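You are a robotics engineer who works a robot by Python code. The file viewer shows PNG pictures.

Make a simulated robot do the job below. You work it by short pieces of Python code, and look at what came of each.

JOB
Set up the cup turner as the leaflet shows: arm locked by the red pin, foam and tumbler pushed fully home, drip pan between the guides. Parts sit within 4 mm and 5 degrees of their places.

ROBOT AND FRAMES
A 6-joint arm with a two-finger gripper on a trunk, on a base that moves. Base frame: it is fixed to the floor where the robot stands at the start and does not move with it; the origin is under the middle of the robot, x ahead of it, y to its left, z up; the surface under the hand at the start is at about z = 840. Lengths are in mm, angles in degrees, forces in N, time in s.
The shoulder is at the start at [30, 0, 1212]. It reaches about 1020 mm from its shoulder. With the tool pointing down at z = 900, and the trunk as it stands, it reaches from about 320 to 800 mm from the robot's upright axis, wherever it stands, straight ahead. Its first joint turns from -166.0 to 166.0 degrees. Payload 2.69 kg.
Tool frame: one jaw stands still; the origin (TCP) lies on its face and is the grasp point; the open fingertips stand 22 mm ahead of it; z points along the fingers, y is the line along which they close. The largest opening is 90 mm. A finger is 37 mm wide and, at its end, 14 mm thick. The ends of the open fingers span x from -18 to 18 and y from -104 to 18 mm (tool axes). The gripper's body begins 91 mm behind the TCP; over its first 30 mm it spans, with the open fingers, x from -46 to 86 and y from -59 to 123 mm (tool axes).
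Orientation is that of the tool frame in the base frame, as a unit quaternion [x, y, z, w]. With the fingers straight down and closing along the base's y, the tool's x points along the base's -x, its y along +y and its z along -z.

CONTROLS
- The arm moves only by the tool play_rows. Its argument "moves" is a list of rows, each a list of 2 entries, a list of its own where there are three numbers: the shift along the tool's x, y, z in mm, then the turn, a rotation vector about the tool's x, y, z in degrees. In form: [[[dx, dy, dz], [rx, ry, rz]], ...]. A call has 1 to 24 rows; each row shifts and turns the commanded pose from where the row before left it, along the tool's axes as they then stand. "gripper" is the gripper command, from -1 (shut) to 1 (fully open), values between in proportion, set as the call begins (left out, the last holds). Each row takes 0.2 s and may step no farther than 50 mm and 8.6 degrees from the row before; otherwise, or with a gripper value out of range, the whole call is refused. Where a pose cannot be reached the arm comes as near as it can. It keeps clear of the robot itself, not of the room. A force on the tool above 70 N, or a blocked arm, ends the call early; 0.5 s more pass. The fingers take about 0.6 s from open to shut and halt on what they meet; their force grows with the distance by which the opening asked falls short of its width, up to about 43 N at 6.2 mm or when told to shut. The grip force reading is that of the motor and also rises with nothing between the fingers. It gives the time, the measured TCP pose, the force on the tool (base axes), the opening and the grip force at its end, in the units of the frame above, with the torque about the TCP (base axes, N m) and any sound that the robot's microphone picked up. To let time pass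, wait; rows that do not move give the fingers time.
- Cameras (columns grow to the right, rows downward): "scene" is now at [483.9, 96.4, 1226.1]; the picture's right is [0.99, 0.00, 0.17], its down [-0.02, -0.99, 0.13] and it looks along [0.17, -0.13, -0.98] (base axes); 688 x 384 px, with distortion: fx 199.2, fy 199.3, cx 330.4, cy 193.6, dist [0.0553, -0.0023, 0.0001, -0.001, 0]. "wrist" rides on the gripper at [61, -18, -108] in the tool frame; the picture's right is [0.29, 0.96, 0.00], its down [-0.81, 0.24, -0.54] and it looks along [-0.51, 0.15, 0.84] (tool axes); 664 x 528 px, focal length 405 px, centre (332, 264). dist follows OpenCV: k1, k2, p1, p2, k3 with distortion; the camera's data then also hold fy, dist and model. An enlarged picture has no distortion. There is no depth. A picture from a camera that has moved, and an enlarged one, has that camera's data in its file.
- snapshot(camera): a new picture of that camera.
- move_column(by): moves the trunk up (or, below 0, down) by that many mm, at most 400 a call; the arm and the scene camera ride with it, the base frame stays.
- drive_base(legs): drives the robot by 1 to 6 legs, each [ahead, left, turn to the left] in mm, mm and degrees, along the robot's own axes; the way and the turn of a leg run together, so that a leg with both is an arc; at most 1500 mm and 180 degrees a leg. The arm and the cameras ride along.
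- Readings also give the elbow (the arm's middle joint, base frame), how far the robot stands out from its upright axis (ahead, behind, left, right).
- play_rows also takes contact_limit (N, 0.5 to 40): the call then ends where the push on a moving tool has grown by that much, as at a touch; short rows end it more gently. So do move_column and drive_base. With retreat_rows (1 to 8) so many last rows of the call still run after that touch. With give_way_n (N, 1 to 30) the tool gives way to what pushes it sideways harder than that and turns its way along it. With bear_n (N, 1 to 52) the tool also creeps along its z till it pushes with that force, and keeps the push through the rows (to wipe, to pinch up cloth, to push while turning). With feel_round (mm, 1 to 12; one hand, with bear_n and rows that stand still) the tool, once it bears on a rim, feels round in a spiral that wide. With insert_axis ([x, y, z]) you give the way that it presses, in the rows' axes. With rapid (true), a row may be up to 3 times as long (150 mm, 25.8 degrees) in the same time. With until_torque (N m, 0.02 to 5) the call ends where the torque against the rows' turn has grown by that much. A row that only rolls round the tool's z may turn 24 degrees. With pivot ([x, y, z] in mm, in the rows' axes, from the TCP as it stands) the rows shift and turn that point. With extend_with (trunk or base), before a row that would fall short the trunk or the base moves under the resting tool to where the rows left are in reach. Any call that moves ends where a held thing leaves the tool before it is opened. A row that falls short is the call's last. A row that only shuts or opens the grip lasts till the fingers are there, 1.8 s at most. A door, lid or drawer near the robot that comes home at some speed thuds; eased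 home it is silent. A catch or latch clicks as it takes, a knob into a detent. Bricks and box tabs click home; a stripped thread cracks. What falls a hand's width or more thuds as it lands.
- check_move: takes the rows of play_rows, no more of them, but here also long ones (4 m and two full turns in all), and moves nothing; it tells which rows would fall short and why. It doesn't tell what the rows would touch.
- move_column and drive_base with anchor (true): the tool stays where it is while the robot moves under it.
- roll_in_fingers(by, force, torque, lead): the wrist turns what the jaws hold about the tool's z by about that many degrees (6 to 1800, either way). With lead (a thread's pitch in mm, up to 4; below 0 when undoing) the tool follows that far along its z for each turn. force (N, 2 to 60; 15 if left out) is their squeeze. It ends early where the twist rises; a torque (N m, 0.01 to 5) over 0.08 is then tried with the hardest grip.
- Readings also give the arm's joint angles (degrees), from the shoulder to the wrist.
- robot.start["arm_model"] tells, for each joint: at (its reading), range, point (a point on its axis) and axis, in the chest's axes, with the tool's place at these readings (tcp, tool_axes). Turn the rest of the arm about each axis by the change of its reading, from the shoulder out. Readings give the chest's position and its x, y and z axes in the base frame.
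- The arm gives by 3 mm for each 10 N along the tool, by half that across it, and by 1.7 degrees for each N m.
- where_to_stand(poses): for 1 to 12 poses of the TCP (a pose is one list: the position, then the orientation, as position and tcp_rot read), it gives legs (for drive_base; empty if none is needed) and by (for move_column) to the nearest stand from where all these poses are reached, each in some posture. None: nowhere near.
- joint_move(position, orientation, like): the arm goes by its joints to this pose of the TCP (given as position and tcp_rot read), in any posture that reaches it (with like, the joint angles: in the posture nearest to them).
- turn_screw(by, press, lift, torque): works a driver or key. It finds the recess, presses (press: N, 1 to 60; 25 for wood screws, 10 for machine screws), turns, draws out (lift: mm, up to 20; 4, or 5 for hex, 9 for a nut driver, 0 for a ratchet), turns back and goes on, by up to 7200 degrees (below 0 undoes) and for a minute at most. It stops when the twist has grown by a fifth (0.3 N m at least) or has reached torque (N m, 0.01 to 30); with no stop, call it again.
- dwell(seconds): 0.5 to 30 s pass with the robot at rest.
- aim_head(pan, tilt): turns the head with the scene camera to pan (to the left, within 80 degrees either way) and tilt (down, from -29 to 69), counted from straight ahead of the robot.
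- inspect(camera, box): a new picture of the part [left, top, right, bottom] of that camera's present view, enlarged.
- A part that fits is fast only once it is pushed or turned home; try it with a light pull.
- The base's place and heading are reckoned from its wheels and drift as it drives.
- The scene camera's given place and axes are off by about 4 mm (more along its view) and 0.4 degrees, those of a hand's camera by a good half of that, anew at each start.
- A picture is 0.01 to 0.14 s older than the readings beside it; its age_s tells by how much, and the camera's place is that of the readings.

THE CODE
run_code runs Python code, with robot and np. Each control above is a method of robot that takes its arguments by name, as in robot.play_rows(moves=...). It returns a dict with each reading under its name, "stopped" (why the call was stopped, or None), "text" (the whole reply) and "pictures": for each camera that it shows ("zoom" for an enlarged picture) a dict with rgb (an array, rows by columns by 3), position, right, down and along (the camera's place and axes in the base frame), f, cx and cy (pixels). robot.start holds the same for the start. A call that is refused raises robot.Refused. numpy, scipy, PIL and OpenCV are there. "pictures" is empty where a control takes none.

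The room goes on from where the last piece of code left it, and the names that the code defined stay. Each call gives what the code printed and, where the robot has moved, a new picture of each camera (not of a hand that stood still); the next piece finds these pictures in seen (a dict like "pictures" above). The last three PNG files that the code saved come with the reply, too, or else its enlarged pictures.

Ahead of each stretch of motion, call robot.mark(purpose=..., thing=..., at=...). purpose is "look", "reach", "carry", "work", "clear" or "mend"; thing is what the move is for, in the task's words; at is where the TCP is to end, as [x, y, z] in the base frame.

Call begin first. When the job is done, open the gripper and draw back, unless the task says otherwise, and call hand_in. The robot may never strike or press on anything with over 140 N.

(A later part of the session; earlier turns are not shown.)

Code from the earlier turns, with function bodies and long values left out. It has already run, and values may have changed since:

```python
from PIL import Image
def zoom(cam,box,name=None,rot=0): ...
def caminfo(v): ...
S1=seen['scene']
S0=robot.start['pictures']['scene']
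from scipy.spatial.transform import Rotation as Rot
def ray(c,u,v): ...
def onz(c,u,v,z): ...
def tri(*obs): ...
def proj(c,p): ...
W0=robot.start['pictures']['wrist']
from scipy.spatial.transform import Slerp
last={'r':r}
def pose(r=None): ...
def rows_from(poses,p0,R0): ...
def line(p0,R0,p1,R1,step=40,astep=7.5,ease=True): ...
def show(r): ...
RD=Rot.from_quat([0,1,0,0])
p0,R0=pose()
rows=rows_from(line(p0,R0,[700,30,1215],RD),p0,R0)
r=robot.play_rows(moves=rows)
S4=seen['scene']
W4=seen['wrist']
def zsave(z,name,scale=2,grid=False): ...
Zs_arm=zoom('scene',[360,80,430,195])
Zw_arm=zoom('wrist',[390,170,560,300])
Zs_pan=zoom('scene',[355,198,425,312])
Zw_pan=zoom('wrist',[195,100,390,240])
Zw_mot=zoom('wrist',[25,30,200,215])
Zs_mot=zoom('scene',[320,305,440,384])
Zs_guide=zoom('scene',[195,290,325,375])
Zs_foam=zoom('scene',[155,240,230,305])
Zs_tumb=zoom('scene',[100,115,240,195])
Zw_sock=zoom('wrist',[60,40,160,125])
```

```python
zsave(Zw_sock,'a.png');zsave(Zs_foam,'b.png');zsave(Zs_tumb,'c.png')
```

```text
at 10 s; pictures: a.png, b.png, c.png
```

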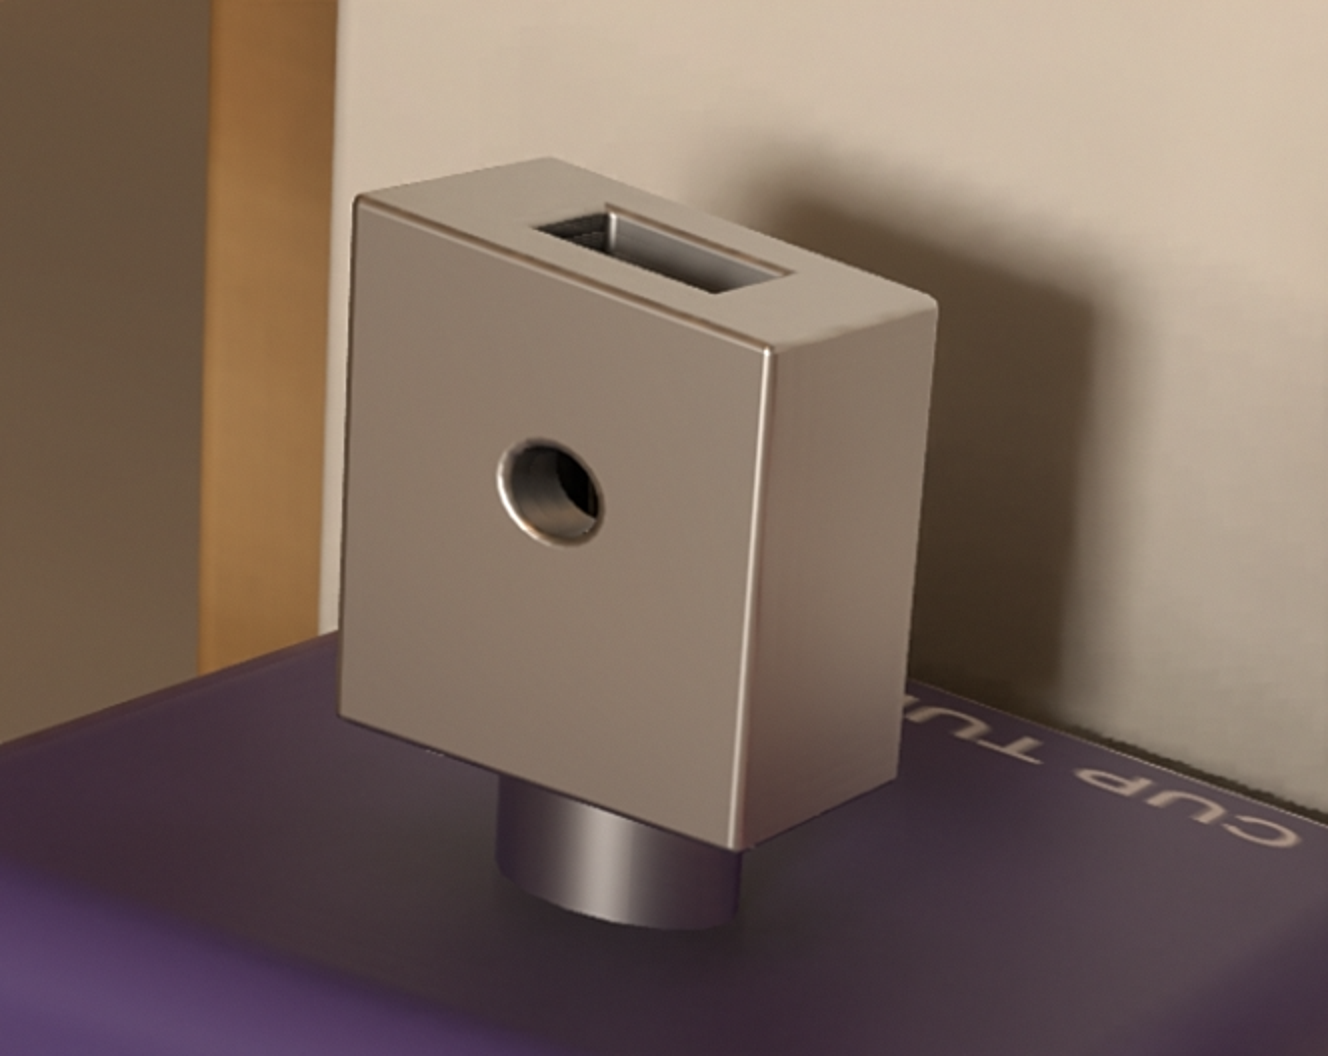

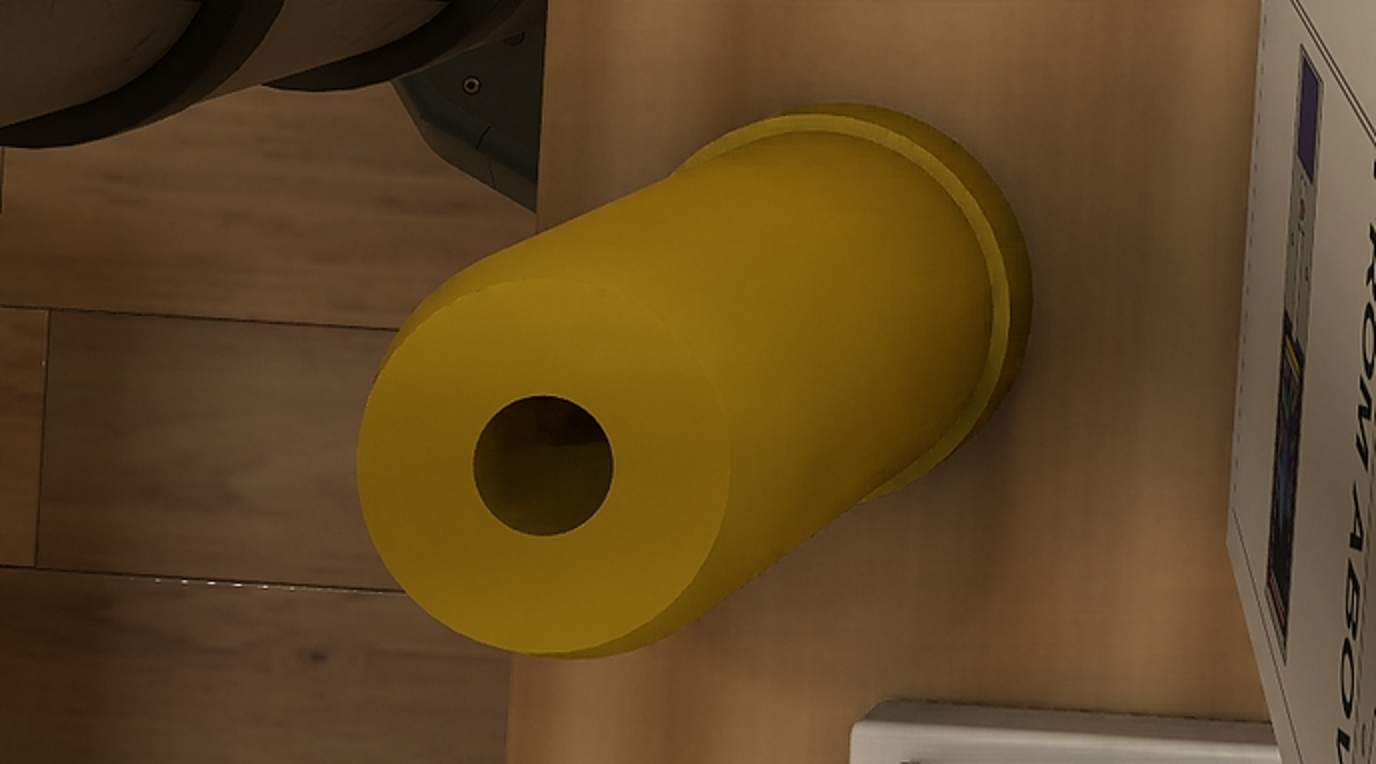

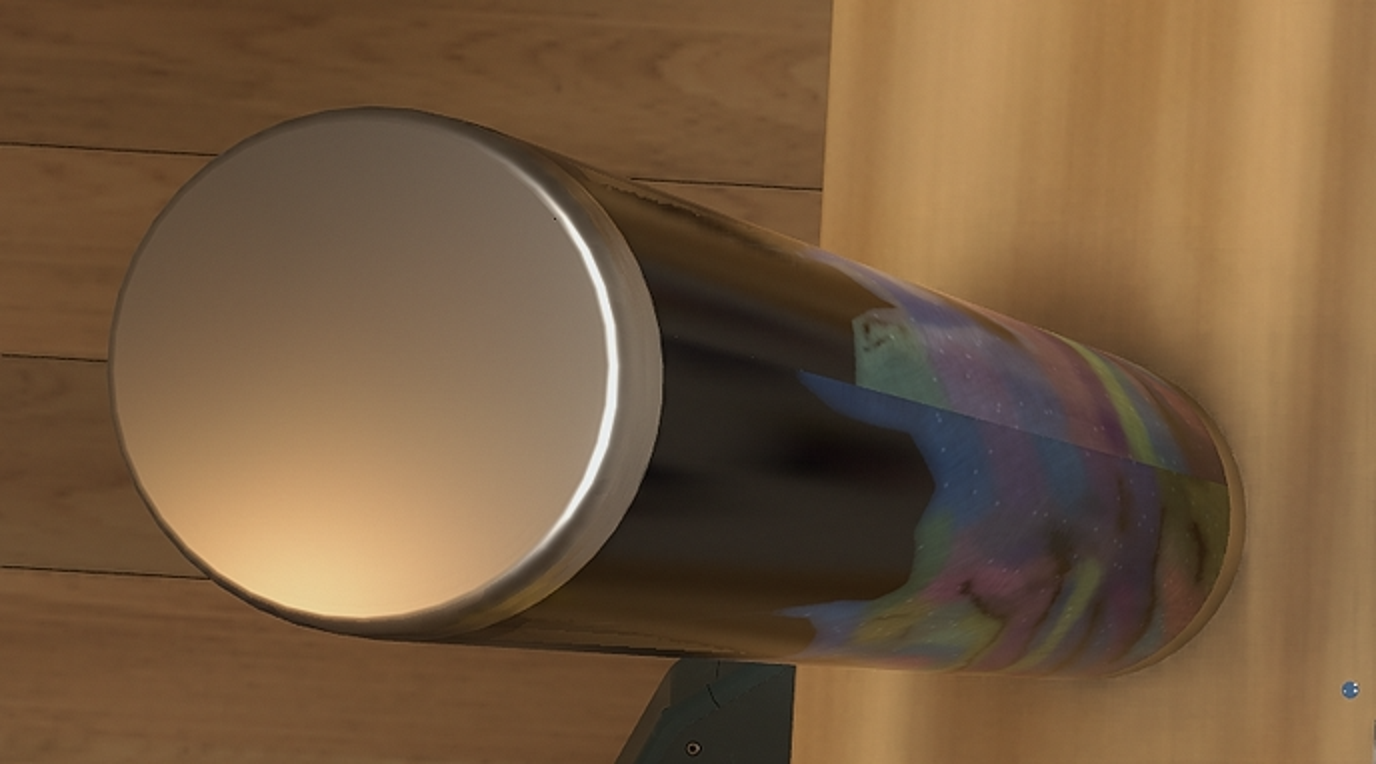

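```python
def h(c,U,V,s=2): return (c,U/s,V/s)
OBS={
'armhole':[h(Zs_arm,653,100),h(Zw_arm,1142,651)],
'armtip1':[h(Zs_arm,635,53),h(Zw_arm,1237,646)],
'armtip2':[h(Zs_arm,677,54),h(Zw_arm,1193,704)],
'pintop':[h(Zs_arm,790,426),h(Zw_arm,478,699)],
'cr1':[h(Zs_arm,519,650),h(Zw_arm,295,133)],
'cr2':[h(Zs_arm,546,202),h(Zw_arm,1057,408)],
'cr3':[h(Zs_arm,823,663),h(Zw_arm,40,627)],
'tBL':[h(Zs_arm,913,115),h(Zw_arm,836,973)],
'sockhole':[h(Zs_mot,491,738),h(Zw_sock,551,491),(W0,109.5,328.5)],
'sTLF':[h(Zs_mot,409,653),h(Zw_sock,768,350)],
'sTLB':[h(Zs_mot,617,663),h(Zw_sock,736,849)],
'sBLF':[h(Zs_mot,393,519),h(Zw_sock,937,300)],
'sBLB':[h(Zs_mot,591,530),h(Zw_sock,897,777)],
'scrL':[h(Zs_mot,275,145),(W4,185.5,46),(W0,180.5,266)],
'scrR':[h(Zs_mot,253,524),(W4,105,15.5),(W0,112,246.5),(S0,404.5,307.5)],
'foamtop':[h(Zs_foam,543,465),(S0,259,239),(W0,338,40)],
'tumbtop':[h(Zs_tumb,364,364),(S0,245,48),(S1,286,260)],
'panA':[h(Zs_pan,521,683),h(Zw_pan,157,148)],
'panB':[h(Zs_pan,794,701),h(Zw_pan,62,617)],
'panC':[h(Zs_pan,560,55),h(Zw_pan,1256,541)],
}
for k,o in OBS.items(): print(k,*tri(*o))
def crop(c,box,s,name):
    im=Image.fromarray(c['rgb']).crop(box).resize(((box[2]-box[0])*s,(box[3]-box[1])*s),Image.BICUBIC);im.save(name)
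crop(W0,(80,180,220,360),7,'a.png')
crop(W0,(200,0,400,120),7,'b.png')
crop(S0,(225,195,425,340),7,'c.png')
```

```text
armhole [824.45 356.41 852.17] [1.4, 1.4]
armtip1 [818.71 371.61 852.21] [1.3, 1.3]
armtip2 [832.66 372.65 849.73] [1.7, 1.7]
pintop [868.7  251.49 849.8 ] [2.2, 2.2]
cr1 [781.98 179.01 845.56] [1.8, 1.8]
cr2 [795.37 333.92 826.61] [1.3, 1.3]
cr3 [882.41 175.15 840.96] [2.9, 2.9]
tBL [931.92 375.86 800.63] [2.7, 2.7]
sockhole [ 746.28 -166.33  942.14] [2.2, 1.4, 1.2]
sTLF [ 732.52 -151.87  943.48] [1.8, 1.8]
sTLB [ 767.37 -153.64  943.18] [1.8, 1.8]
sBLF [ 732.53 -152.13  914.9 ] [1.8, 1.8]
sBLB [ 768.25 -154.22  914.41] [2.1, 2.1]
scrL [ 713.7  -124.32  849.86] [1.7, 1.5, 0.7]
scrR [ 709.21 -203.25  852.66] [1.3, 1.6, 2.0, 2.1]
foamtop [425.63 -12.83 914.14] [0.8, 1.2, 0.8]
tumbtop [ 445.61  195.34 1021.45] [2.7, 3.9, 5.4]
panA [770.7  -82.06 854.87] [1.8, 1.8]
panB [856.23 -86.5  856.53] [2.3, 2.3]
panC [785.9  116.73 840.32] [1.9, 1.9]
at 10 s; pictures: a.png, b.png, c.png
```

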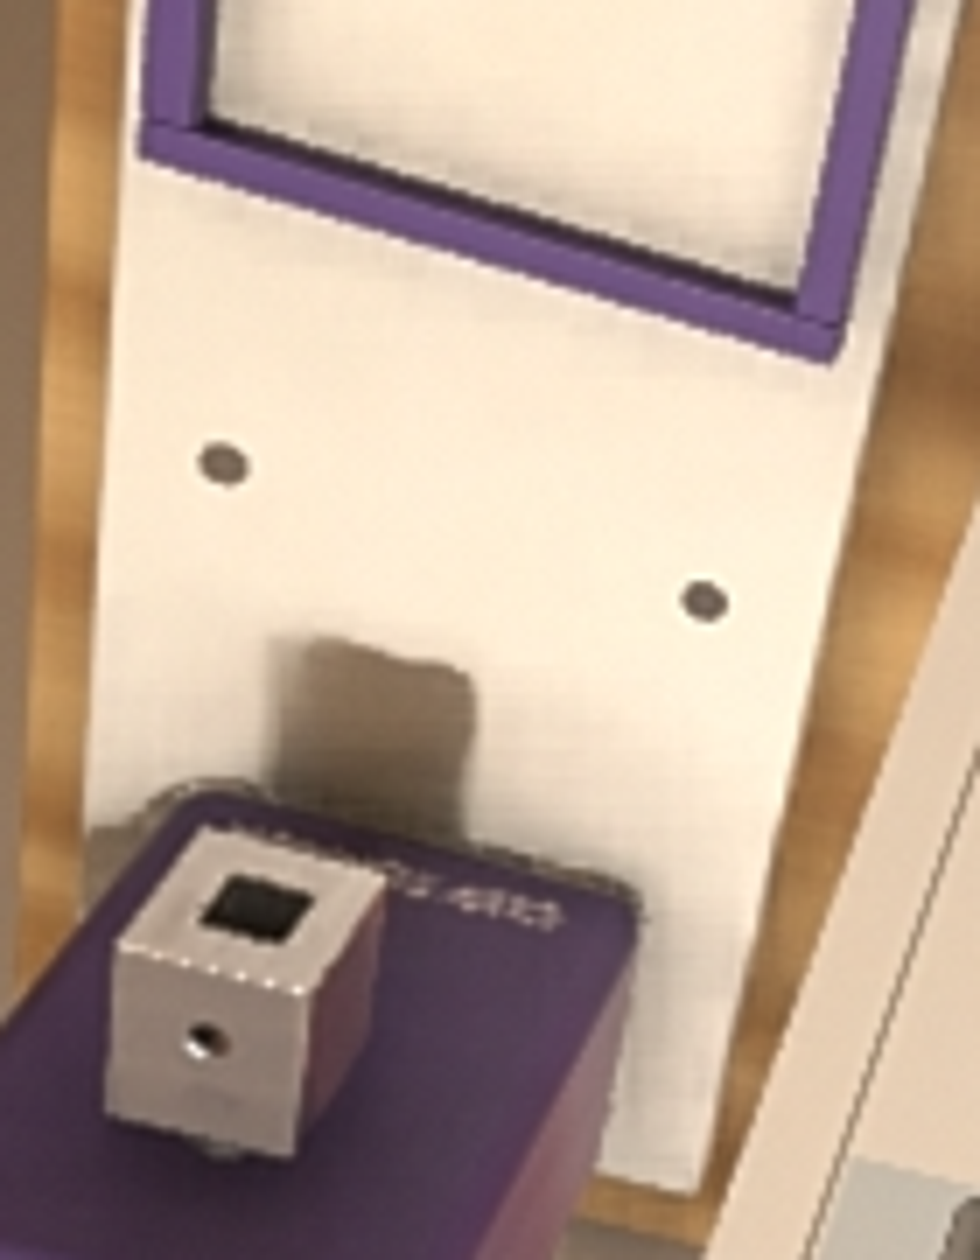

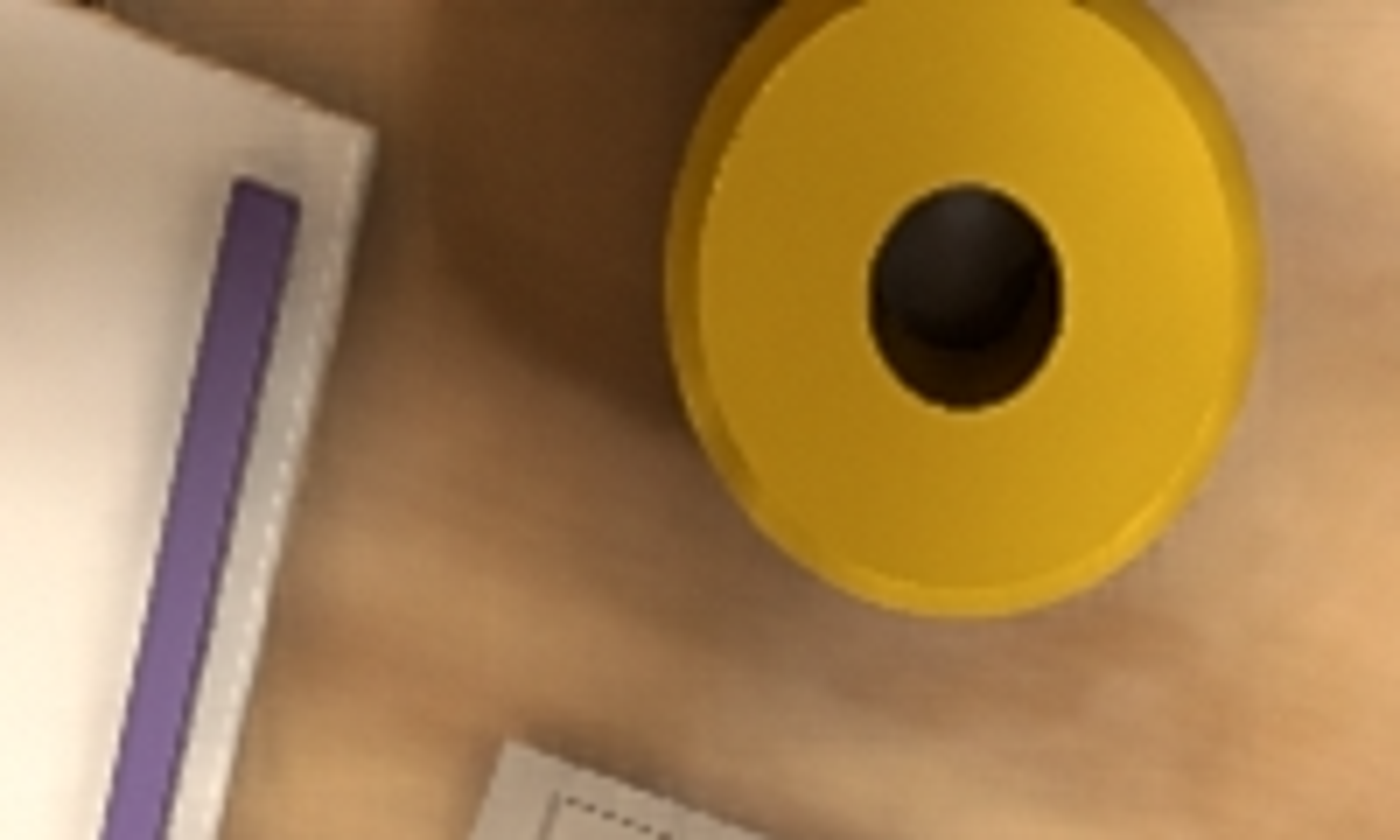

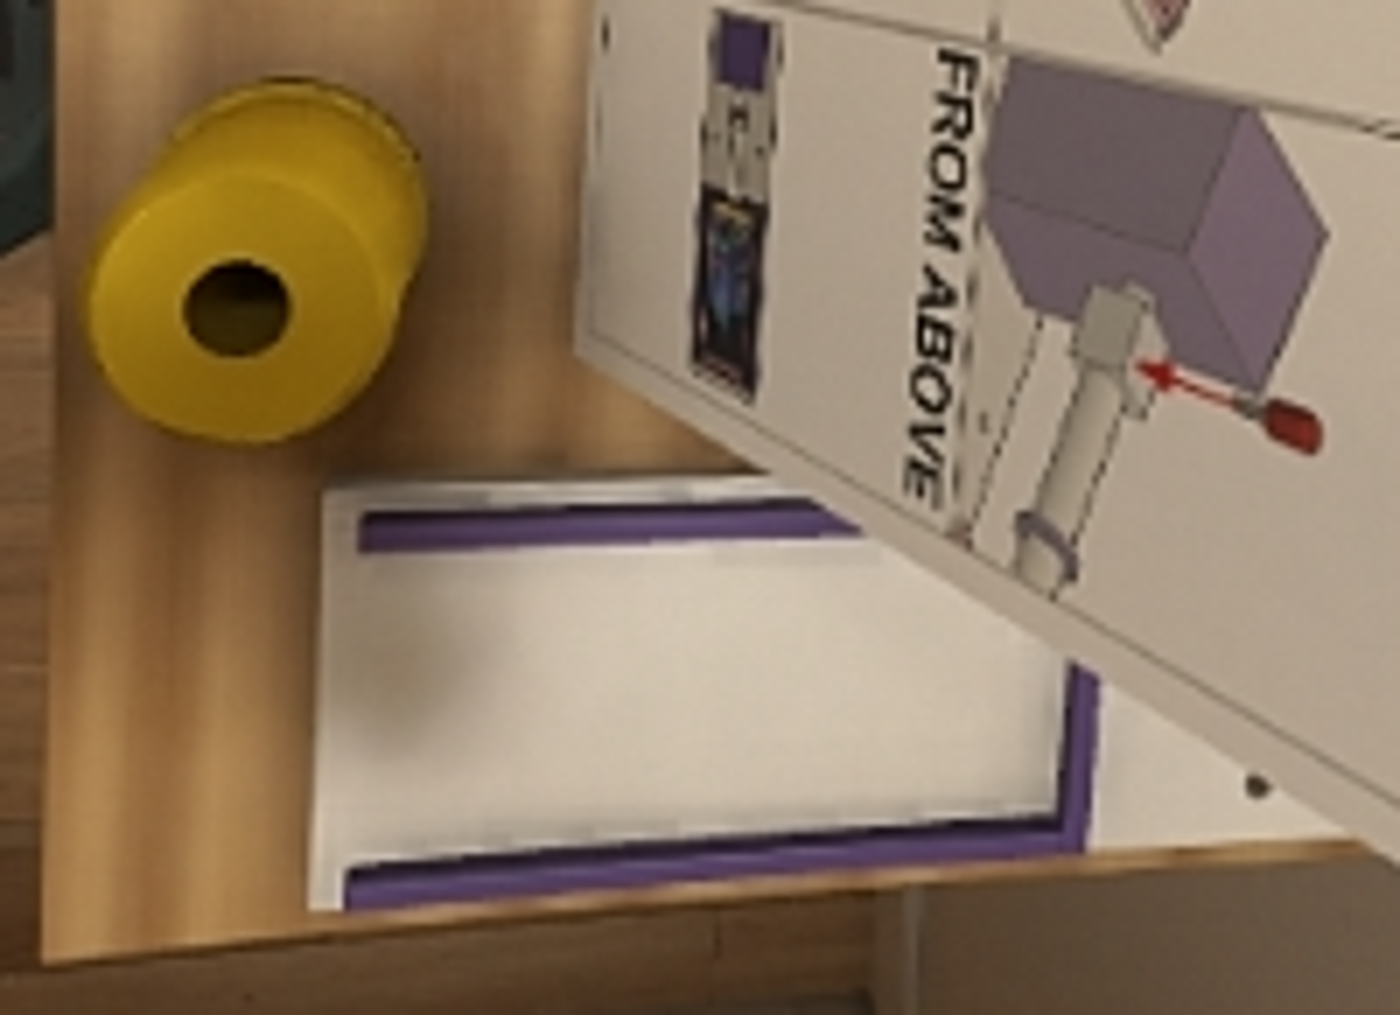

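```python
from scipy.optimize import least_squares
def tag(kind,view,*cs):
    for c in cs: c['kind']=kind;c['view']=view
tag('s',0,S0,S1);tag('w',0,W0)
tag('s',1,S4,Zs_arm,Zs_pan,Zs_mot,Zs_guide,Zs_foam,Zs_tumb);tag('w',1,W4,Zw_arm,Zw_pan,Zw_mot,Zw_sock)
def cr(c,o,s): return lambda U,V:(c,o[0]+U/s,o[1]+V/s)
a=cr(W0,(80,180),7);b=cr(W0,(200,0),7);c=cr(S0,(225,195),7)
OBS['scrR']=[h(Zs_mot,253,524),(W4,105,15.5),a(224,463),c(1258,786)]
OBS['scrL']=[h(Zs_mot,275,145),(W4,185.5,46),a(705,600)]
OBS['sockhole'][2]=a(207,1041)
OBS['sTLF'].append(a(312,993));OBS['sTLB'].append(a(297,1157));OBS['sBLF'].append(a(387,875))
OBS['sTRF']=[a(117,943),h(Zw_sock,355,198)];OBS['sTRB']=[a(106,1112),h(Zw_sock,339,715)];OBS['sBRF']=[a(203,828),h(Zw_sock,549,157)]
OBS['gEoR']=[a(139,157),c(1088,852),h(Zs_guide,1130,688)]
OBS['gEoL']=[a(833,365),h(Zs_guide,1158,217)]
OBS['gEiR']=[a(195,131),h(Zs_guide,1096,656)]
OBS['gEiL']=[a(795,312),h(Zs_guide,1121,247)]
OBS['gLi']=[b(234,178),c(358,553),h(Zs_guide,223,191)]
OBS['gLo']=[b(297,203),h(Zs_guide,224,161)]
OBS['gRo']=[c(343,911),h(Zs_guide,199,629)]
OBS['plL']=[b(368,130),c(323,490),h(Zs_guide,205,112)]
OBS['plR']=[c(308,910),h(Zs_guide,177,622)]
OBS['leafBR']=[b(507,740),c(574,351),h(Zs_foam,1227,545)]
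OBS['foamtop']=[b(966,298),c(238,308),h(Zs_foam,543,465)]
OBS['tFR']=[c(43,965),(S4,170.3,363.5)]
OBS['tFL']=[(S1,280,188),(S4,189,82.3)]
OBS['drop1']=[h(Zs_tumb,1350,690),(W0,463.8,169.3)]
OBS['drop2']=[h(Zs_arm,328,483),(W4,487,145.3)]
OBS['leafTR']=[(S0,527,382),(W0,157,429.5)]
PLANES={'table':['tFR','tFL','tBL','drop1','drop2'],'plate':['scrL','scrR','plL','plR'],'guide':['gEoR','gEoL','gEiR','gEiL','gLi','gLo','gRo'],'pan':['panA','panB','panC'],'cr':['cr1','cr2','cr3'],'sock':['sTLF','sTLB','sTRF','sTRB','sockhole']}
CAL={'s':np.zeros(7),'w':np.zeros(7)};VIEW={}
def cc(c,cal=None,view=None):
    cal=cal or CAL; view=VIEW if view is None else view
    e=cal[c['kind']]
    M=np.array([c['right'],c['down'],c['along']]).T
    p=c['position']+M@e[:3]; M=M@Rot.from_rotvec(np.radians(e[3:6])).as_matrix()
    v=view.get(c.get('view'))
    if v is not None:
        p=p+v[:3];M=Rot.from_rotvec(np.radians(v[3:6])).as_matrix()@M
    d=dict(c);d.update(position=p,right=M[:,0],down=M[:,1],along=M[:,2],f=c['f']*(1+e[6]/100),fy=c.get('fy',c['f'])*(1+e[6]/100));return d
VS={}
def BA(verbose=True):
    keys=list(OBS);views=sorted({o[0]['view'] for k in keys for o in OBS[k]})
    P0=np.array([tri(*[(cc(c),u,v) for c,u,v in OBS[k]])[0] for k in keys])
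    cams={id(o[0]):o[0] for k in keys for o in OBS[k]}
    def unpack(x):
        cal={'s':x[:7],'w':x[7:14]};vw={v:x[14+6*i:20+6*i] for i,v in enumerate(views)}
        return cal,vw,dict(zip(keys,x[14+6*len(views):].reshape(-1,3)))
    def res(x,det=False):
        cal,vw,P=unpack(x);C={i:cc(c,cal,vw) for i,c in cams.items()};r=[];D={}
        for k in keys:
            for c,u,v in OBS[k]:
                sig=max(0.5,c['f']*0.0006)
                e=(proj(C[id(c)],P[k])-[u,v])/sig;r+=list(e);D.setdefault(k,[]).append(round(float(np.linalg.norm(e)),1))
        r+=list(cal['s']/[2.5,2.5,4,.3,.3,.3,.3])+list(cal['w']/[1.5,1.5,2.5,.2,.2,.2,.3])
        for v in views: r+=list(vw[v]/VS.get(v,[.5,.5,.5,.06,.06,.06]))
        for n,ks in PLANES.items():
            z=np.array([P[k][2] for k in ks if k in P]);r+=list((z-z.mean())/0.7)
        r.append((np.mean([P[k][2] for k in PLANES['table']])-840)/4)
        return D if det else np.array(r)
    x0=np.concatenate([CAL['s'],CAL['w']]+[VIEW.get(v,np.zeros(6)) for v in views]+[P0.ravel()])
    s=least_squares(res,x0,loss='soft_l1',f_scale=2)
    cal,vw,P=unpack(s.x);CAL.update(cal);VIEW.update(vw)
    sd=np.sqrt(np.diag(np.linalg.inv(s.jac.T@s.jac)))
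    print('cost',s.cost,CAL,VIEW,'sd',sd[:14]);D=res(s.x,True)
    if verbose:
        for k,q in zip(keys,sd[14+6*len(views):].reshape(-1,3)): print(k,P[k],q,D[k])
    return P
P=BA()
```

```text
cost 33.32155055803281 {'s': array([-0.73,  0.98, 11.31, -0.21, -0.25, -0.  ,  0.19]), 'w': array([ 0.58, -1.29,  4.38, -0.02,  0.02,  0.16, -0.03])} {0: array([ 0.21, -0.  , -0.31, -0.02, -0.03, -0.03]), 1: array([-0.21,  0.  ,  0.32,  0.02,  0.04,  0.03])} sd [1.55 1.49 1.37 0.16 0.12 0.1  0.22 1.26 1.37 1.57 0.13 0.14 0.12 0.25]
armhole [808.88 330.61 886.88] [2.12 2.66 2.93] [0.4, 0.4]
armtip1 [803.11 343.24 888.72] [2.11 2.74 2.96] [0.2, 0.2]
armtip2 [815.61 344.06 886.62] [2.17 2.76 3.01] [0.4, 0.4]
pintop [854.02 240.   872.64] [2.18 2.25 2.77] [0.7, 0.7]
cr1 [775.29 174.4  860.34] [1.89 2.01 2.46] [1.2, 1.1]
cr2 [783.48 312.32 859.87] [1.98 2.43 2.49] [0.2, 0.2]
cr3 [869.02 169.86 859.47] [2.17 2.07 2.46] [1.0, 1.3]
tBL [906.41 348.55 838.96] [2.41 2.6  2.19] [0.4, 0.4]
sockhole [ 744.58 -163.95  938.51] [1.78 1.99 1.94] [0.7, 0.5, 0.9]
sTLF [ 730.95 -149.56  938.82] [1.75 1.95 1.93] [0.2, 0.1, 0.6]
sTLB [ 765.37 -151.08  938.78] [1.81 1.98 1.94] [0.8, 1.1, 0.7]
sBLF [ 730.75 -149.44  911.24] [1.77 2.   2.03] [0.4, 0.4, 0.1]
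sBLB [ 765.99 -151.35  911.  ] [1.83 2.05 2.1 ] [0.6, 0.7]
scrL [ 711.91 -122.03  847.61] [1.78 2.05 2.21] [0.1, 0.1, 0.5]
scrR [ 707.42 -201.58  847.56] [1.81 2.24 2.22] [0.3, 0.4, 0.1, 1.1]
foamtop [428.13 -11.7  912.8 ] [1.72 1.71 1.86] [0.5, 0.9, 0.5]
tumbtop [ 445.03  195.42 1010.58] [1.72 1.69 1.56] [0.2, 1.0, 3.5]
panA [767.41 -78.62 855.95] [1.85 2.   2.27] [0.4, 0.3]
panB [851.59 -83.42 856.31] [2.07 2.07 2.29] [1.2, 1.1]
panC [778.99 115.15 855.28] [1.87 1.94 2.31] [1.2, 1.2]
sTRF [ 729.27 -176.64  938.65] [1.76 2.01 1.98] [0.1, 0.0]
sTRB [ 764.25 -178.57  938.62] [1.83 2.05 2.  ] [0.2, 0.1]
sBRF [ 729.01 -176.56  911.4 ] [1.8  2.07 2.23] [0.3, 0.1]
gEoR [ 649.97 -211.51  854.74] [1.75 2.22 2.18] [0.8, 0.3, 0.3]
gEoL [ 656.24 -104.95  854.67] [1.72 1.97 2.16] [0.9, 0.3]
gEiR [ 642.43 -203.59  855.45] [1.74 2.19 2.18] [1.4, 0.6]
gEiL [ 647.94 -111.7   854.83] [1.71 1.98 2.15] [0.4, 0.2]
gLi [444.72 -99.86 855.26] [1.78 1.89 2.12] [0.0, 0.7, 0.2]
gLo [445.22 -92.54 855.75] [1.77 1.89 2.12] [1.5, 0.8]
gRo [ 439.07 -199.26  855.18] [1.89 2.24 2.21] [0.2, 0.1]
plL [435.69 -86.23 847.23] [1.8  1.89 2.15] [0.3, 0.2, 0.2]
plR [ 429.24 -203.91  847.47] [1.94 2.3  2.27] [0.2, 0.0]
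leafBR [502.14 -54.91 843.7 ] [1.72 1.89 2.13] [0.2, 0.4, 0.2]
tFR [ 360.82 -213.48  838.82] [2.21 2.84 2.19] [1.4, 1.4]
tFL [394.   378.02 838.83] [2.17 2.67 2.18] [1.3, 1.0]
drop1 [507.85 155.15 839.18] [1.75 1.89 2.05] [0.4, 0.8]
drop2 [717.07 229.92 838.89] [1.84 2.09 2.19] [0.8, 1.4]
leafTR [ 651.31  -64.3  1101.69] [1.9  1.63 1.55] [0.4, 0.5]
at 10 s; pictures: none, as the robot has not moved
```

```python
robot.mark(purpose='reach',thing='drip pan',at=[821,116,866])
r=robot.drive_base(legs=[[85,120,0]]);last['r']=r;show(r)
r=robot.aim_head(pan=0,tilt=25);last['r']=r;show(r);print(r['stands out'],r['head pan, tilt'])
```

```text
stop None | t 11.6 pos [782.9, 148.4, 1216.0] q [0.001, 1.0, 0.0, -0.002] F [0.1, 0.2, 0.4] M [0.01, 0.03, -0.02] w 90.1 gf 0.0 
   J [-2.5, 39.8, 0.0, 62.4, 0.0, 77.8, 2.5] trunk [-281.0, 259.0] base [82.2, 118.4, -0.2]
stop None | t 12.9 pos [782.7, 146.8, 1217.3] q [0.001, 1.0, 0.0, -0.001] F [-1.2, -0.1, 0.1] M [0.0, 0.0, -0.03] w 90.1 gf 0.0 
   J [-2.5, 39.8, 0.0, 62.4, 0.0, 77.7, 2.5] trunk [-281.0, 259.0] base [82.1, 118.1, -0.2]
[744.0, 270.0, 270.0, 270.0] [0.0, 24.9]
at 13 s; pictures: scene, wrist
```

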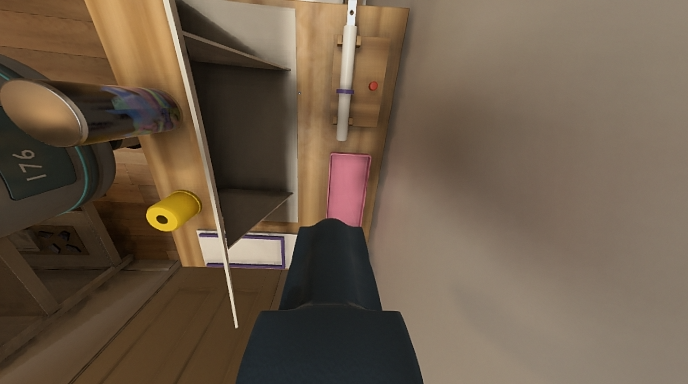

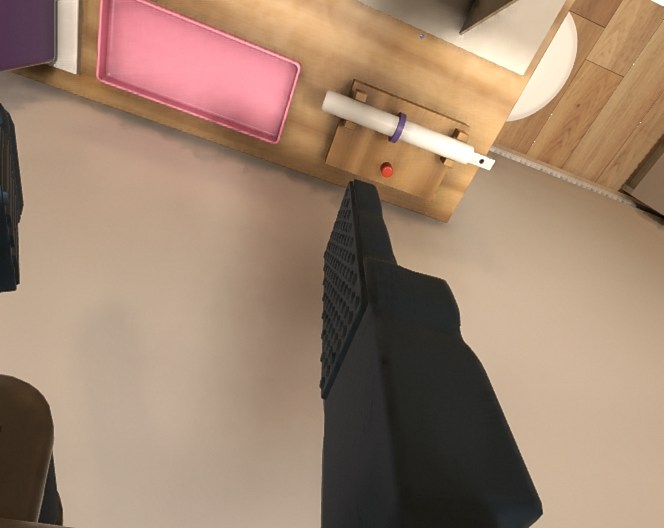

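```python
S5=seen['scene'];W5=seen['wrist']
Zw5a=zoom('wrist',[310,65,505,230]);zsave(Zw5a,'a.png')
Zw5p=zoom('wrist',[90,0,310,150]);zsave(Zw5p,'b.png')
Zs5=zoom('scene',[290,0,420,170]);zsave(Zs5,'c.png')
tag('s',2,S5,Zs5);tag('w',2,W5,Zw5a,Zw5p)
print(caminfo(W5),caminfo(Zw5a))
```

```text
3.20 times; it has an f, cx and cy of its own (528, 664, 3)
3.02 times; it has an f, cx and cy of its own (528, 664, 3)
2.37 times; it has an f, cx and cy of its own (382, 688, 3)
{'position': array([ 721.8,  128.2, 1325.8]), 'right': array([-0.29,  0.96, -0.  ]), 'down': array([0.81, 0.24, 0.53]), 'along': array([ 0.51,  0.15, -0.85]), 'f': 405.1, 'cx': 332.0, 'cy': 264.0, 'age_s': 0.031, 'kind': 'w', 'view': 2} {'position': array([ 721.8,  128.2, 1325.8]), 'right': array([-0.29,  0.96, -0.  ]), 'down': array([0.81, 0.24, 0.53]), 'along': array([ 0.51,  0.15, -0.85]), 'f': 1296.2, 'cx': 90.4, 'cy': 636.8, 'age_s': 0.031, 'kind': 'w', 'view': 2}
at 13 s; pictures: a.png, b.png, c.png
```

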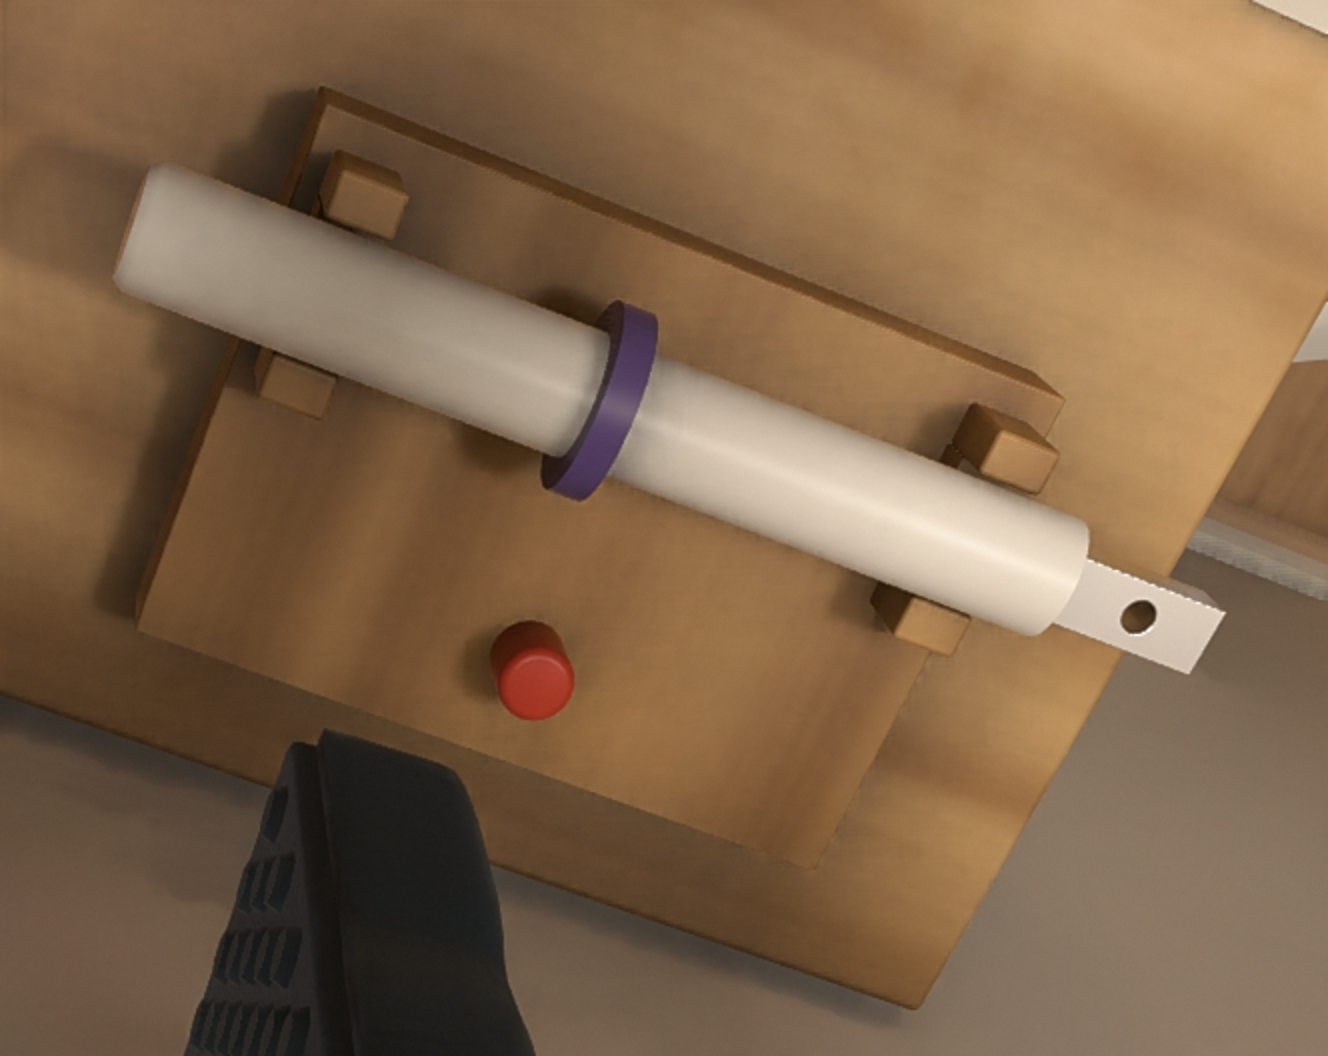

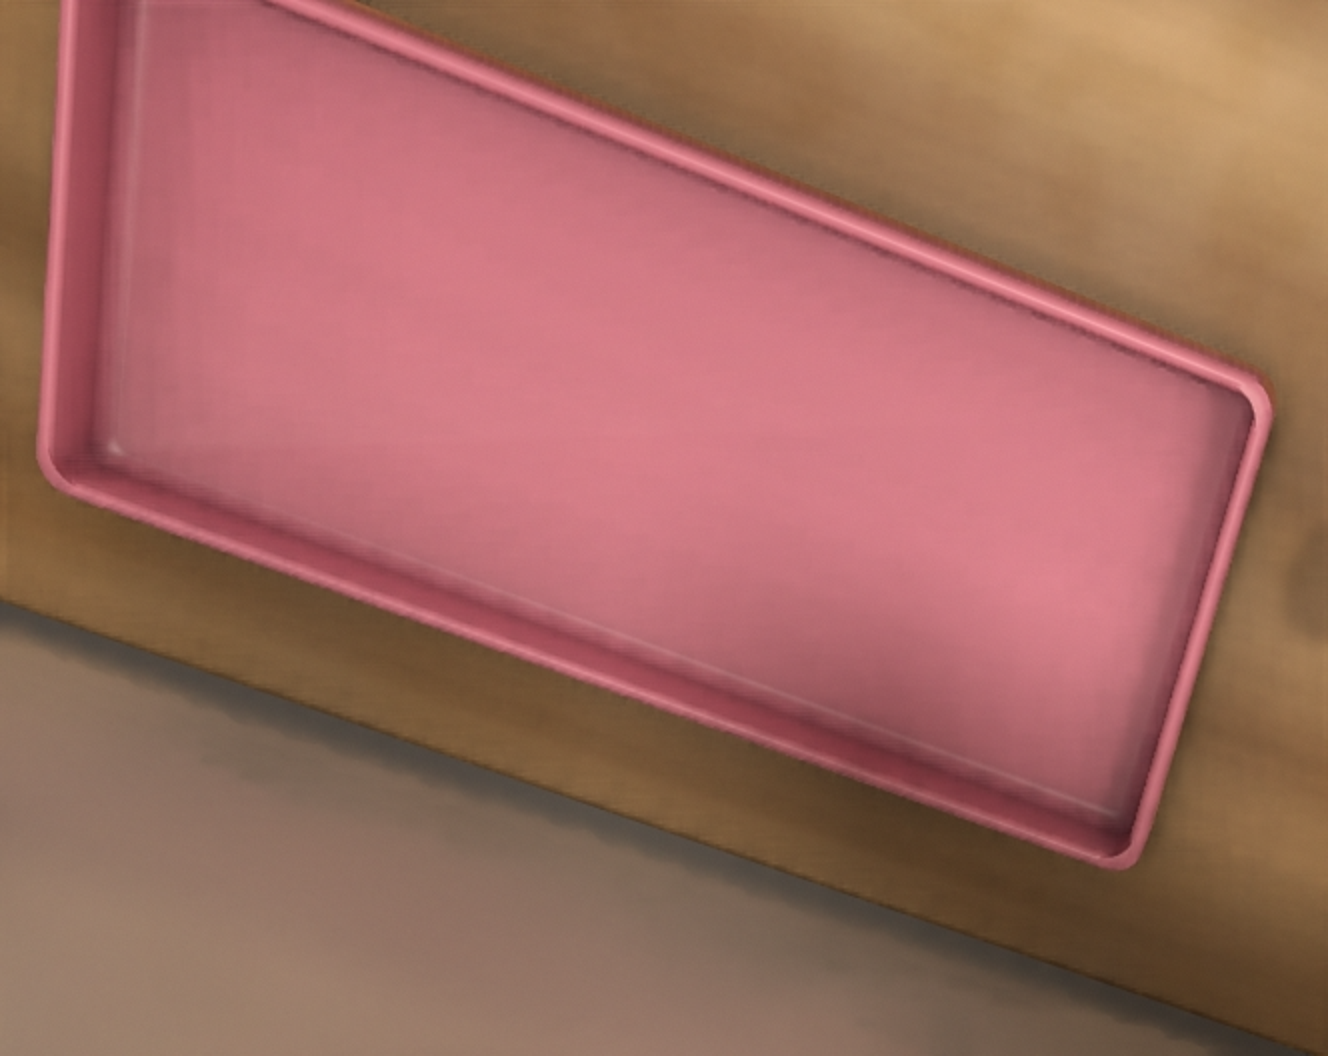

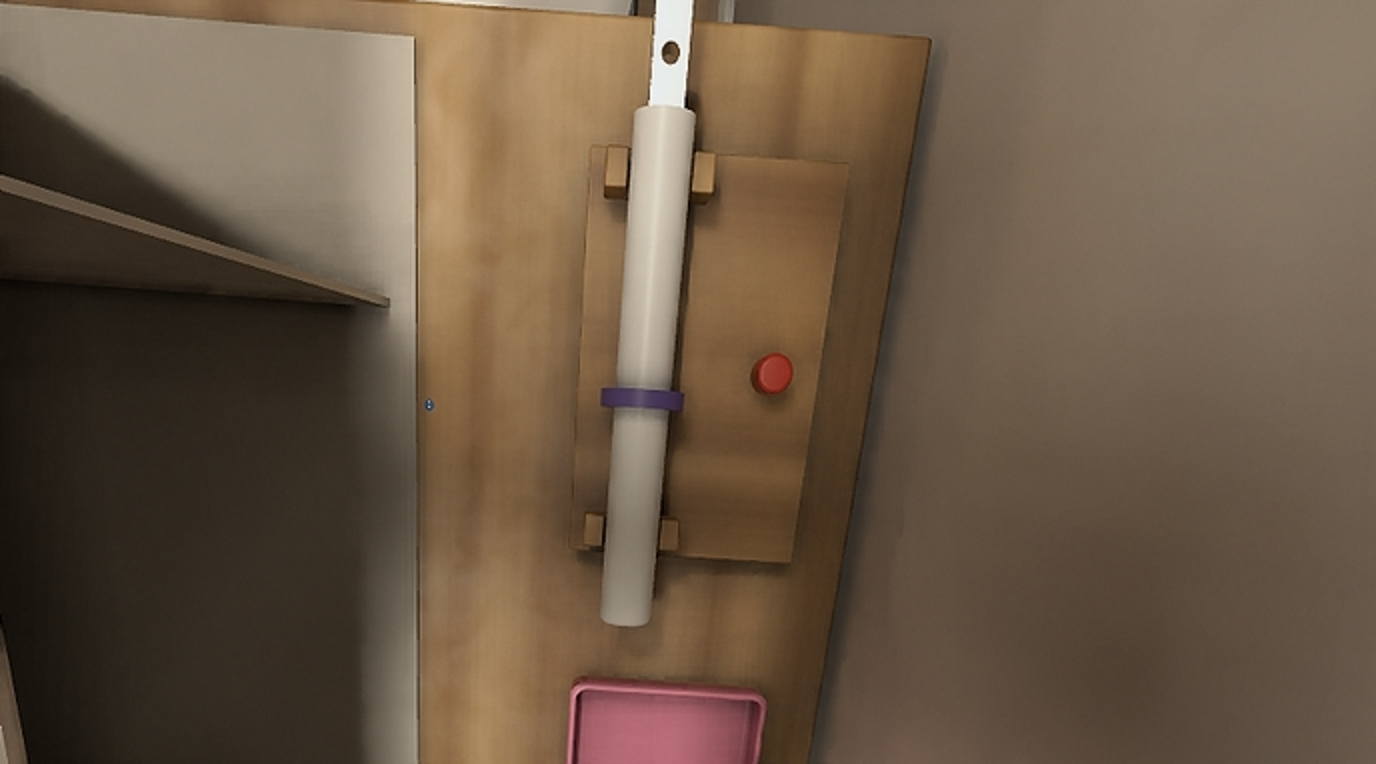

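```python
def add(k,*o): OBS.setdefault(k,[]).extend(o)
add('armhole',h(Zw5a,1138,617),h(Zs5,670.5,52));add('armtip1',h(Zw5a,1225,612));add('armtip2',h(Zw5a,1188,673))
add('pintop',h(Zw5a,536,684),h(Zs5,775,372));add('cr1',h(Zw5a,328,104),h(Zs5,571,549));add('cr2',h(Zw5a,1064,398),h(Zs5,591,146));add('cr3',h(Zw5a,139,629),h(Zs5,791,562))
add('tBL',h(Zw5a,918,1008),h(Zs5,931,38));add('drop2',h(Zs5,429,405),(W5,422,36))
add('panB',h(Zw5p,53,474));add('panC',h(Zw5p,1259,393),h(Zs5,578,685));add('panD',h(Zw5p,1126,858),h(Zs5,761,695),h(Zs_pan,833,70));PLANES['pan'].append('panD')
add('foamtop',(S5,162.5,219))
VS.update({0:[2.5,2.5,.9,.06,.06,.2],1:[2.5,2.5,.9,.06,.06,.2],2:[.8,.8,.8,.08,.08,.08]})
P=BA()
def intool(c,r):
    p,R=pose(r);d=cc(c,view={});Ri=R.inv()
    d.update(position=Ri.apply(d['position']-p),right=Ri.apply(d['right']),down=Ri.apply(d['down']),along=Ri.apply(d['along']));return d
def onpl(c,u,v,n,d0):
    o,d=ray(c,u,v);n=np.array(n,float);return o+d*(d0-o@n)/(d@n)
Wt=intool(W5,last['r']);St=intool(S5,last['r'])
for u,v in [(349,182),(365,288),(324,399),(322,270),(321,385)]: print('face',(u,v),onpl(Wt,u,v,[0,1,0],0))
for u,v in [(355,180),(375,186),(397,264),(448,281),(460,328),(542,515)]: print('side',(u,v),onpl(Wt,u,v,[1,0,0],18),onpl(Wt,u,v,[1,0,0],10))
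for u,v in [(300,229),(362,229),(280,310),(381,310),(259,311),(402,311),(330,218)]: print('scene',(u,v),onpl(St,u,v,[0,1,0],4),onpl(St,u,v,[0,1,0],14),onpl(St,u,v,[0,1,0],24))
```

```text
cost 52.361932958194124 {'s': array([-0.86,  3.17, 11.53, -0.15, -0.26, -0.06,  0.08]), 'w': array([-0.01, -2.43,  4.18, -0.11,  0.05,  0.09,  0.06])} {0: array([ 3.47, -1.54, -0.25, -0.01, -0.04, -0.25]), 1: array([ 0.94, -2.48,  0.13,  0.03,  0.01, -0.14]), 2: array([-0.4 ,  0.39,  0.01, -0.01,  0.04,  0.04])} sd [1.65 1.13 0.98 0.14 0.1  0.06 0.2  1.11 1.51 1.27 0.11 0.12 0.09 0.25]
armhole [810.06 325.57 888.44] [2.03 2.01 2.82] [0.4, 0.4, 0.5, 0.5]
armtip1 [804.88 339.06 888.86] [2.09 2.28 3.16] [1.0, 0.4, 0.9]
armtip2 [816.54 338.49 888.8 ] [2.11 2.28 3.16] [0.7, 0.5, 0.3]
pintop [854.31 234.77 875.54] [2.11 1.79 2.87] [0.6, 0.7, 0.4, 0.6]
cr1 [776.54 170.35 861.88] [1.99 1.75 2.88] [2.8, 0.8, 1.3, 1.4]
cr2 [784.58 307.08 861.98] [2.02 2.01 2.89] [0.4, 0.0, 0.3, 0.4]
cr3 [869.48 165.29 861.66] [2.14 1.74 2.89] [0.4, 1.2, 1.0, 1.1]
tBL [906.52 342.43 842.26] [2.3  2.12 2.92] [0.4, 0.5, 0.6, 0.3]
sockhole [ 744.7  -165.89  940.93] [1.97 2.54 2.46] [0.7, 0.5, 0.9]
sTLF [ 731.21 -151.6   941.24] [1.97 2.47 2.44] [0.2, 0.1, 0.6]
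sTLB [ 765.35 -153.18  941.21] [1.99 2.49 2.45] [0.8, 1.1, 0.7]
sBLF [ 731.04 -151.43  913.93] [1.98 2.51 2.6 ] [0.4, 0.4, 0.2]
sBLB [ 765.99 -153.4   913.72] [2.   2.54 2.66] [0.5, 0.5]
scrL [ 712.45 -124.13  850.93] [2.01 2.47 2.93] [0.2, 0.2, 0.5]
scrR [ 707.82 -202.99  850.86] [2.03 2.84 2.95] [0.4, 0.8, 0.1, 1.2]
foamtop [431.16 -14.19 915.51] [2.65 2.02 2.5 ] [0.4, 1.1, 0.5, 0.5]
tumbtop [ 448.87  190.99 1013.21] [2.64 1.66 2.05] [0.2, 0.9, 2.4]
panA [767.67 -81.31 858.98] [2.   2.29 2.92] [0.7, 0.6]
panB [851.18 -86.25 859.4 ] [2.09 2.33 2.94] [1.3, 1.5, 0.1]
panC [779.5  110.8  858.03] [1.99 1.77 2.91] [1.7, 0.5, 2.0, 2.4]
sTRF [ 729.49 -178.45  941.06] [1.98 2.61 2.49] [0.1, 0.0]
sTRB [ 764.2  -180.45  941.04] [2.02 2.62 2.5 ] [0.2, 0.1]
sBRF [ 729.31 -178.37  913.98] [2.01 2.65 2.77] [0.3, 0.1]
gEoR [ 650.79 -212.72  857.94] [2.08 2.88 2.9 ] [0.9, 0.3, 0.3]
gEoL [ 657.23 -107.1   857.89] [2.05 2.39 2.88] [0.9, 0.3]
gEiR [ 643.32 -204.85  858.63] [2.09 2.84 2.89] [1.5, 0.6]
gEiL [ 648.98 -113.78  858.05] [2.06 2.41 2.87] [0.5, 0.2]
gLi [ 447.49 -101.53  858.53] [2.62 2.39 2.84] [0.1, 0.8, 0.2]
gLo [448.   -94.28 859.02] [2.62 2.37 2.84] [1.6, 0.8]
gRo [ 441.71 -200.08  858.39] [2.71 2.94 2.92] [0.2, 0.0]
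plL [438.58 -87.99 850.6 ] [2.67 2.35 2.89] [0.3, 0.2, 0.1]
plR [ 431.97 -204.64  850.77] [2.77 3.   2.98] [0.2, 0.0]
leafBR [504.52 -57.1  847.11] [2.42 2.24 2.91] [0.2, 0.4, 0.2]
tFR [ 364.07 -213.93  842.18] [3.17 3.43 2.93] [1.5, 1.5]
tFL [398.32 372.75 842.31] [3.08 2.62 2.94] [1.2, 0.9]
drop1 [510.56 151.18 842.64] [2.43 1.84 2.87] [0.6, 1.3]
drop2 [718.32 224.9  842.33] [2.01 1.84 2.92] [0.7, 1.4, 0.5, 0.4]
leafTR [ 652.3   -66.91 1102.79] [2.15 2.03 1.66] [0.0, 0.0]
panD [862.84 106.36 858.66] [2.12 1.78 2.96] [2.0, 2.4, 1.2]
face (349, 182) [17.67  0.   18.24]
face (365, 288) [ 20.28   0.   -42.23]
face (324, 399) [ -6.94   0.   -46.31]
face (322, 270) [-12.78   0.    12.08]
face (321, 385) [ -9.76   0.   -40.2 ]
side (355, 180) [18.    2.01 20.69] [10.    5.87 43.85]
side (375, 186) [18.    8.81 20.5 ] [10.   13.94 43.63]
side (397, 264) [ 18.     9.65 -26.1 ] [ 10.    14.93 -11.65]
side (448, 281) [ 18.    21.85 -27.78] [ 10.    29.4  -13.66]
side (460, 328) [ 18.    19.98 -44.36] [ 10.    27.19 -33.33]
side (542, 515) [ 18.    21.09 -78.17] [ 10.    28.5  -73.44]
scene (300, 229) [17.99  4.   29.15] [15.31 14.   14.94] [12.63 24.    0.73]
scene (362, 229) [-15.38   4.    29.3 ] [-12.75  14.    15.06] [-10.12  24.     0.83]
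scene (280, 310) [ 17.9    4.   -15.95] [ 15.24  14.   -22.98] [ 12.57  24.   -30.02]
scene (381, 310) [-15.23   4.   -15.81] [-12.62  14.   -22.87] [-10.02  24.   -29.93]
scene (259, 311) [ 24.64   4.   -16.18] [ 20.9   14.   -23.18] [ 17.16  24.   -30.18]
scene (402, 311) [-21.98   4.   -15.99] [-18.3   14.   -23.02] [-14.62  24.   -30.05]
scene (330, 218) [ 1.93  4.   40.23] [ 1.81 14.   24.26] [ 1.68 24.    8.29]
at 13 s; pictures: none, as the robot has not moved
```

```python
def Rz(a): return Rot.from_euler('z',a,degrees=True)
def gw(w): return float(np.clip(w/45-1,-1,1))
def play(poses,**kw):
    p0,R0=pose();rows=rows_from(poses,p0,R0)
    for i in range(0,len(rows),24):
        r=robot.play_rows(moves=rows[i:i+24],**kw);last['r']=r
        if r['stopped']: break
    show(r);return r
def go(p,R,step=40,astep=7.5,ease=True,**kw):
    p0,R0=pose();return play(line(p0,R0,p,R,step,astep,ease),**kw)
def chk(poses):
    p0,R0=pose();print(robot.check_move(moves=rows_from([(np.array(p,float),R) for p,R in poses],p0,R0))['text'])
YAW=-3.3
Rp=Rz(YAW)*RD
chk([([821.5,115,910],Rp),([821.5,113,868],Rp),([800,80,1170],Rp),([445,-148,1100],Rz(90)*Rp),([445,-148,876],Rz(90)*Rp)])
p0,R0=pose()
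path=line(p0,R0,[821.5,115,912],Rp,step=40)
r=play(path,gripper=gw(28))
```

```text
every row is in reach
stop None | t 15.6 pos [821.2, 116.3, 910.9] q [0.027, 1.0, 0.001, -0.001] F [0.5, 0.9, -0.5] M [0.0, 0.02, 0.0] w 27.9 gf 0.2 
   J [0.2, 64.5, 0.0, 63.4, 0.0, 51.9, 2.8] trunk [-281.0, 259.0] base [82.1, 118.2, -0.2]
   >> joints allow a turn about the tool's z of: [170.0, -170.0]
at 16 s; pictures: scene, wrist
```

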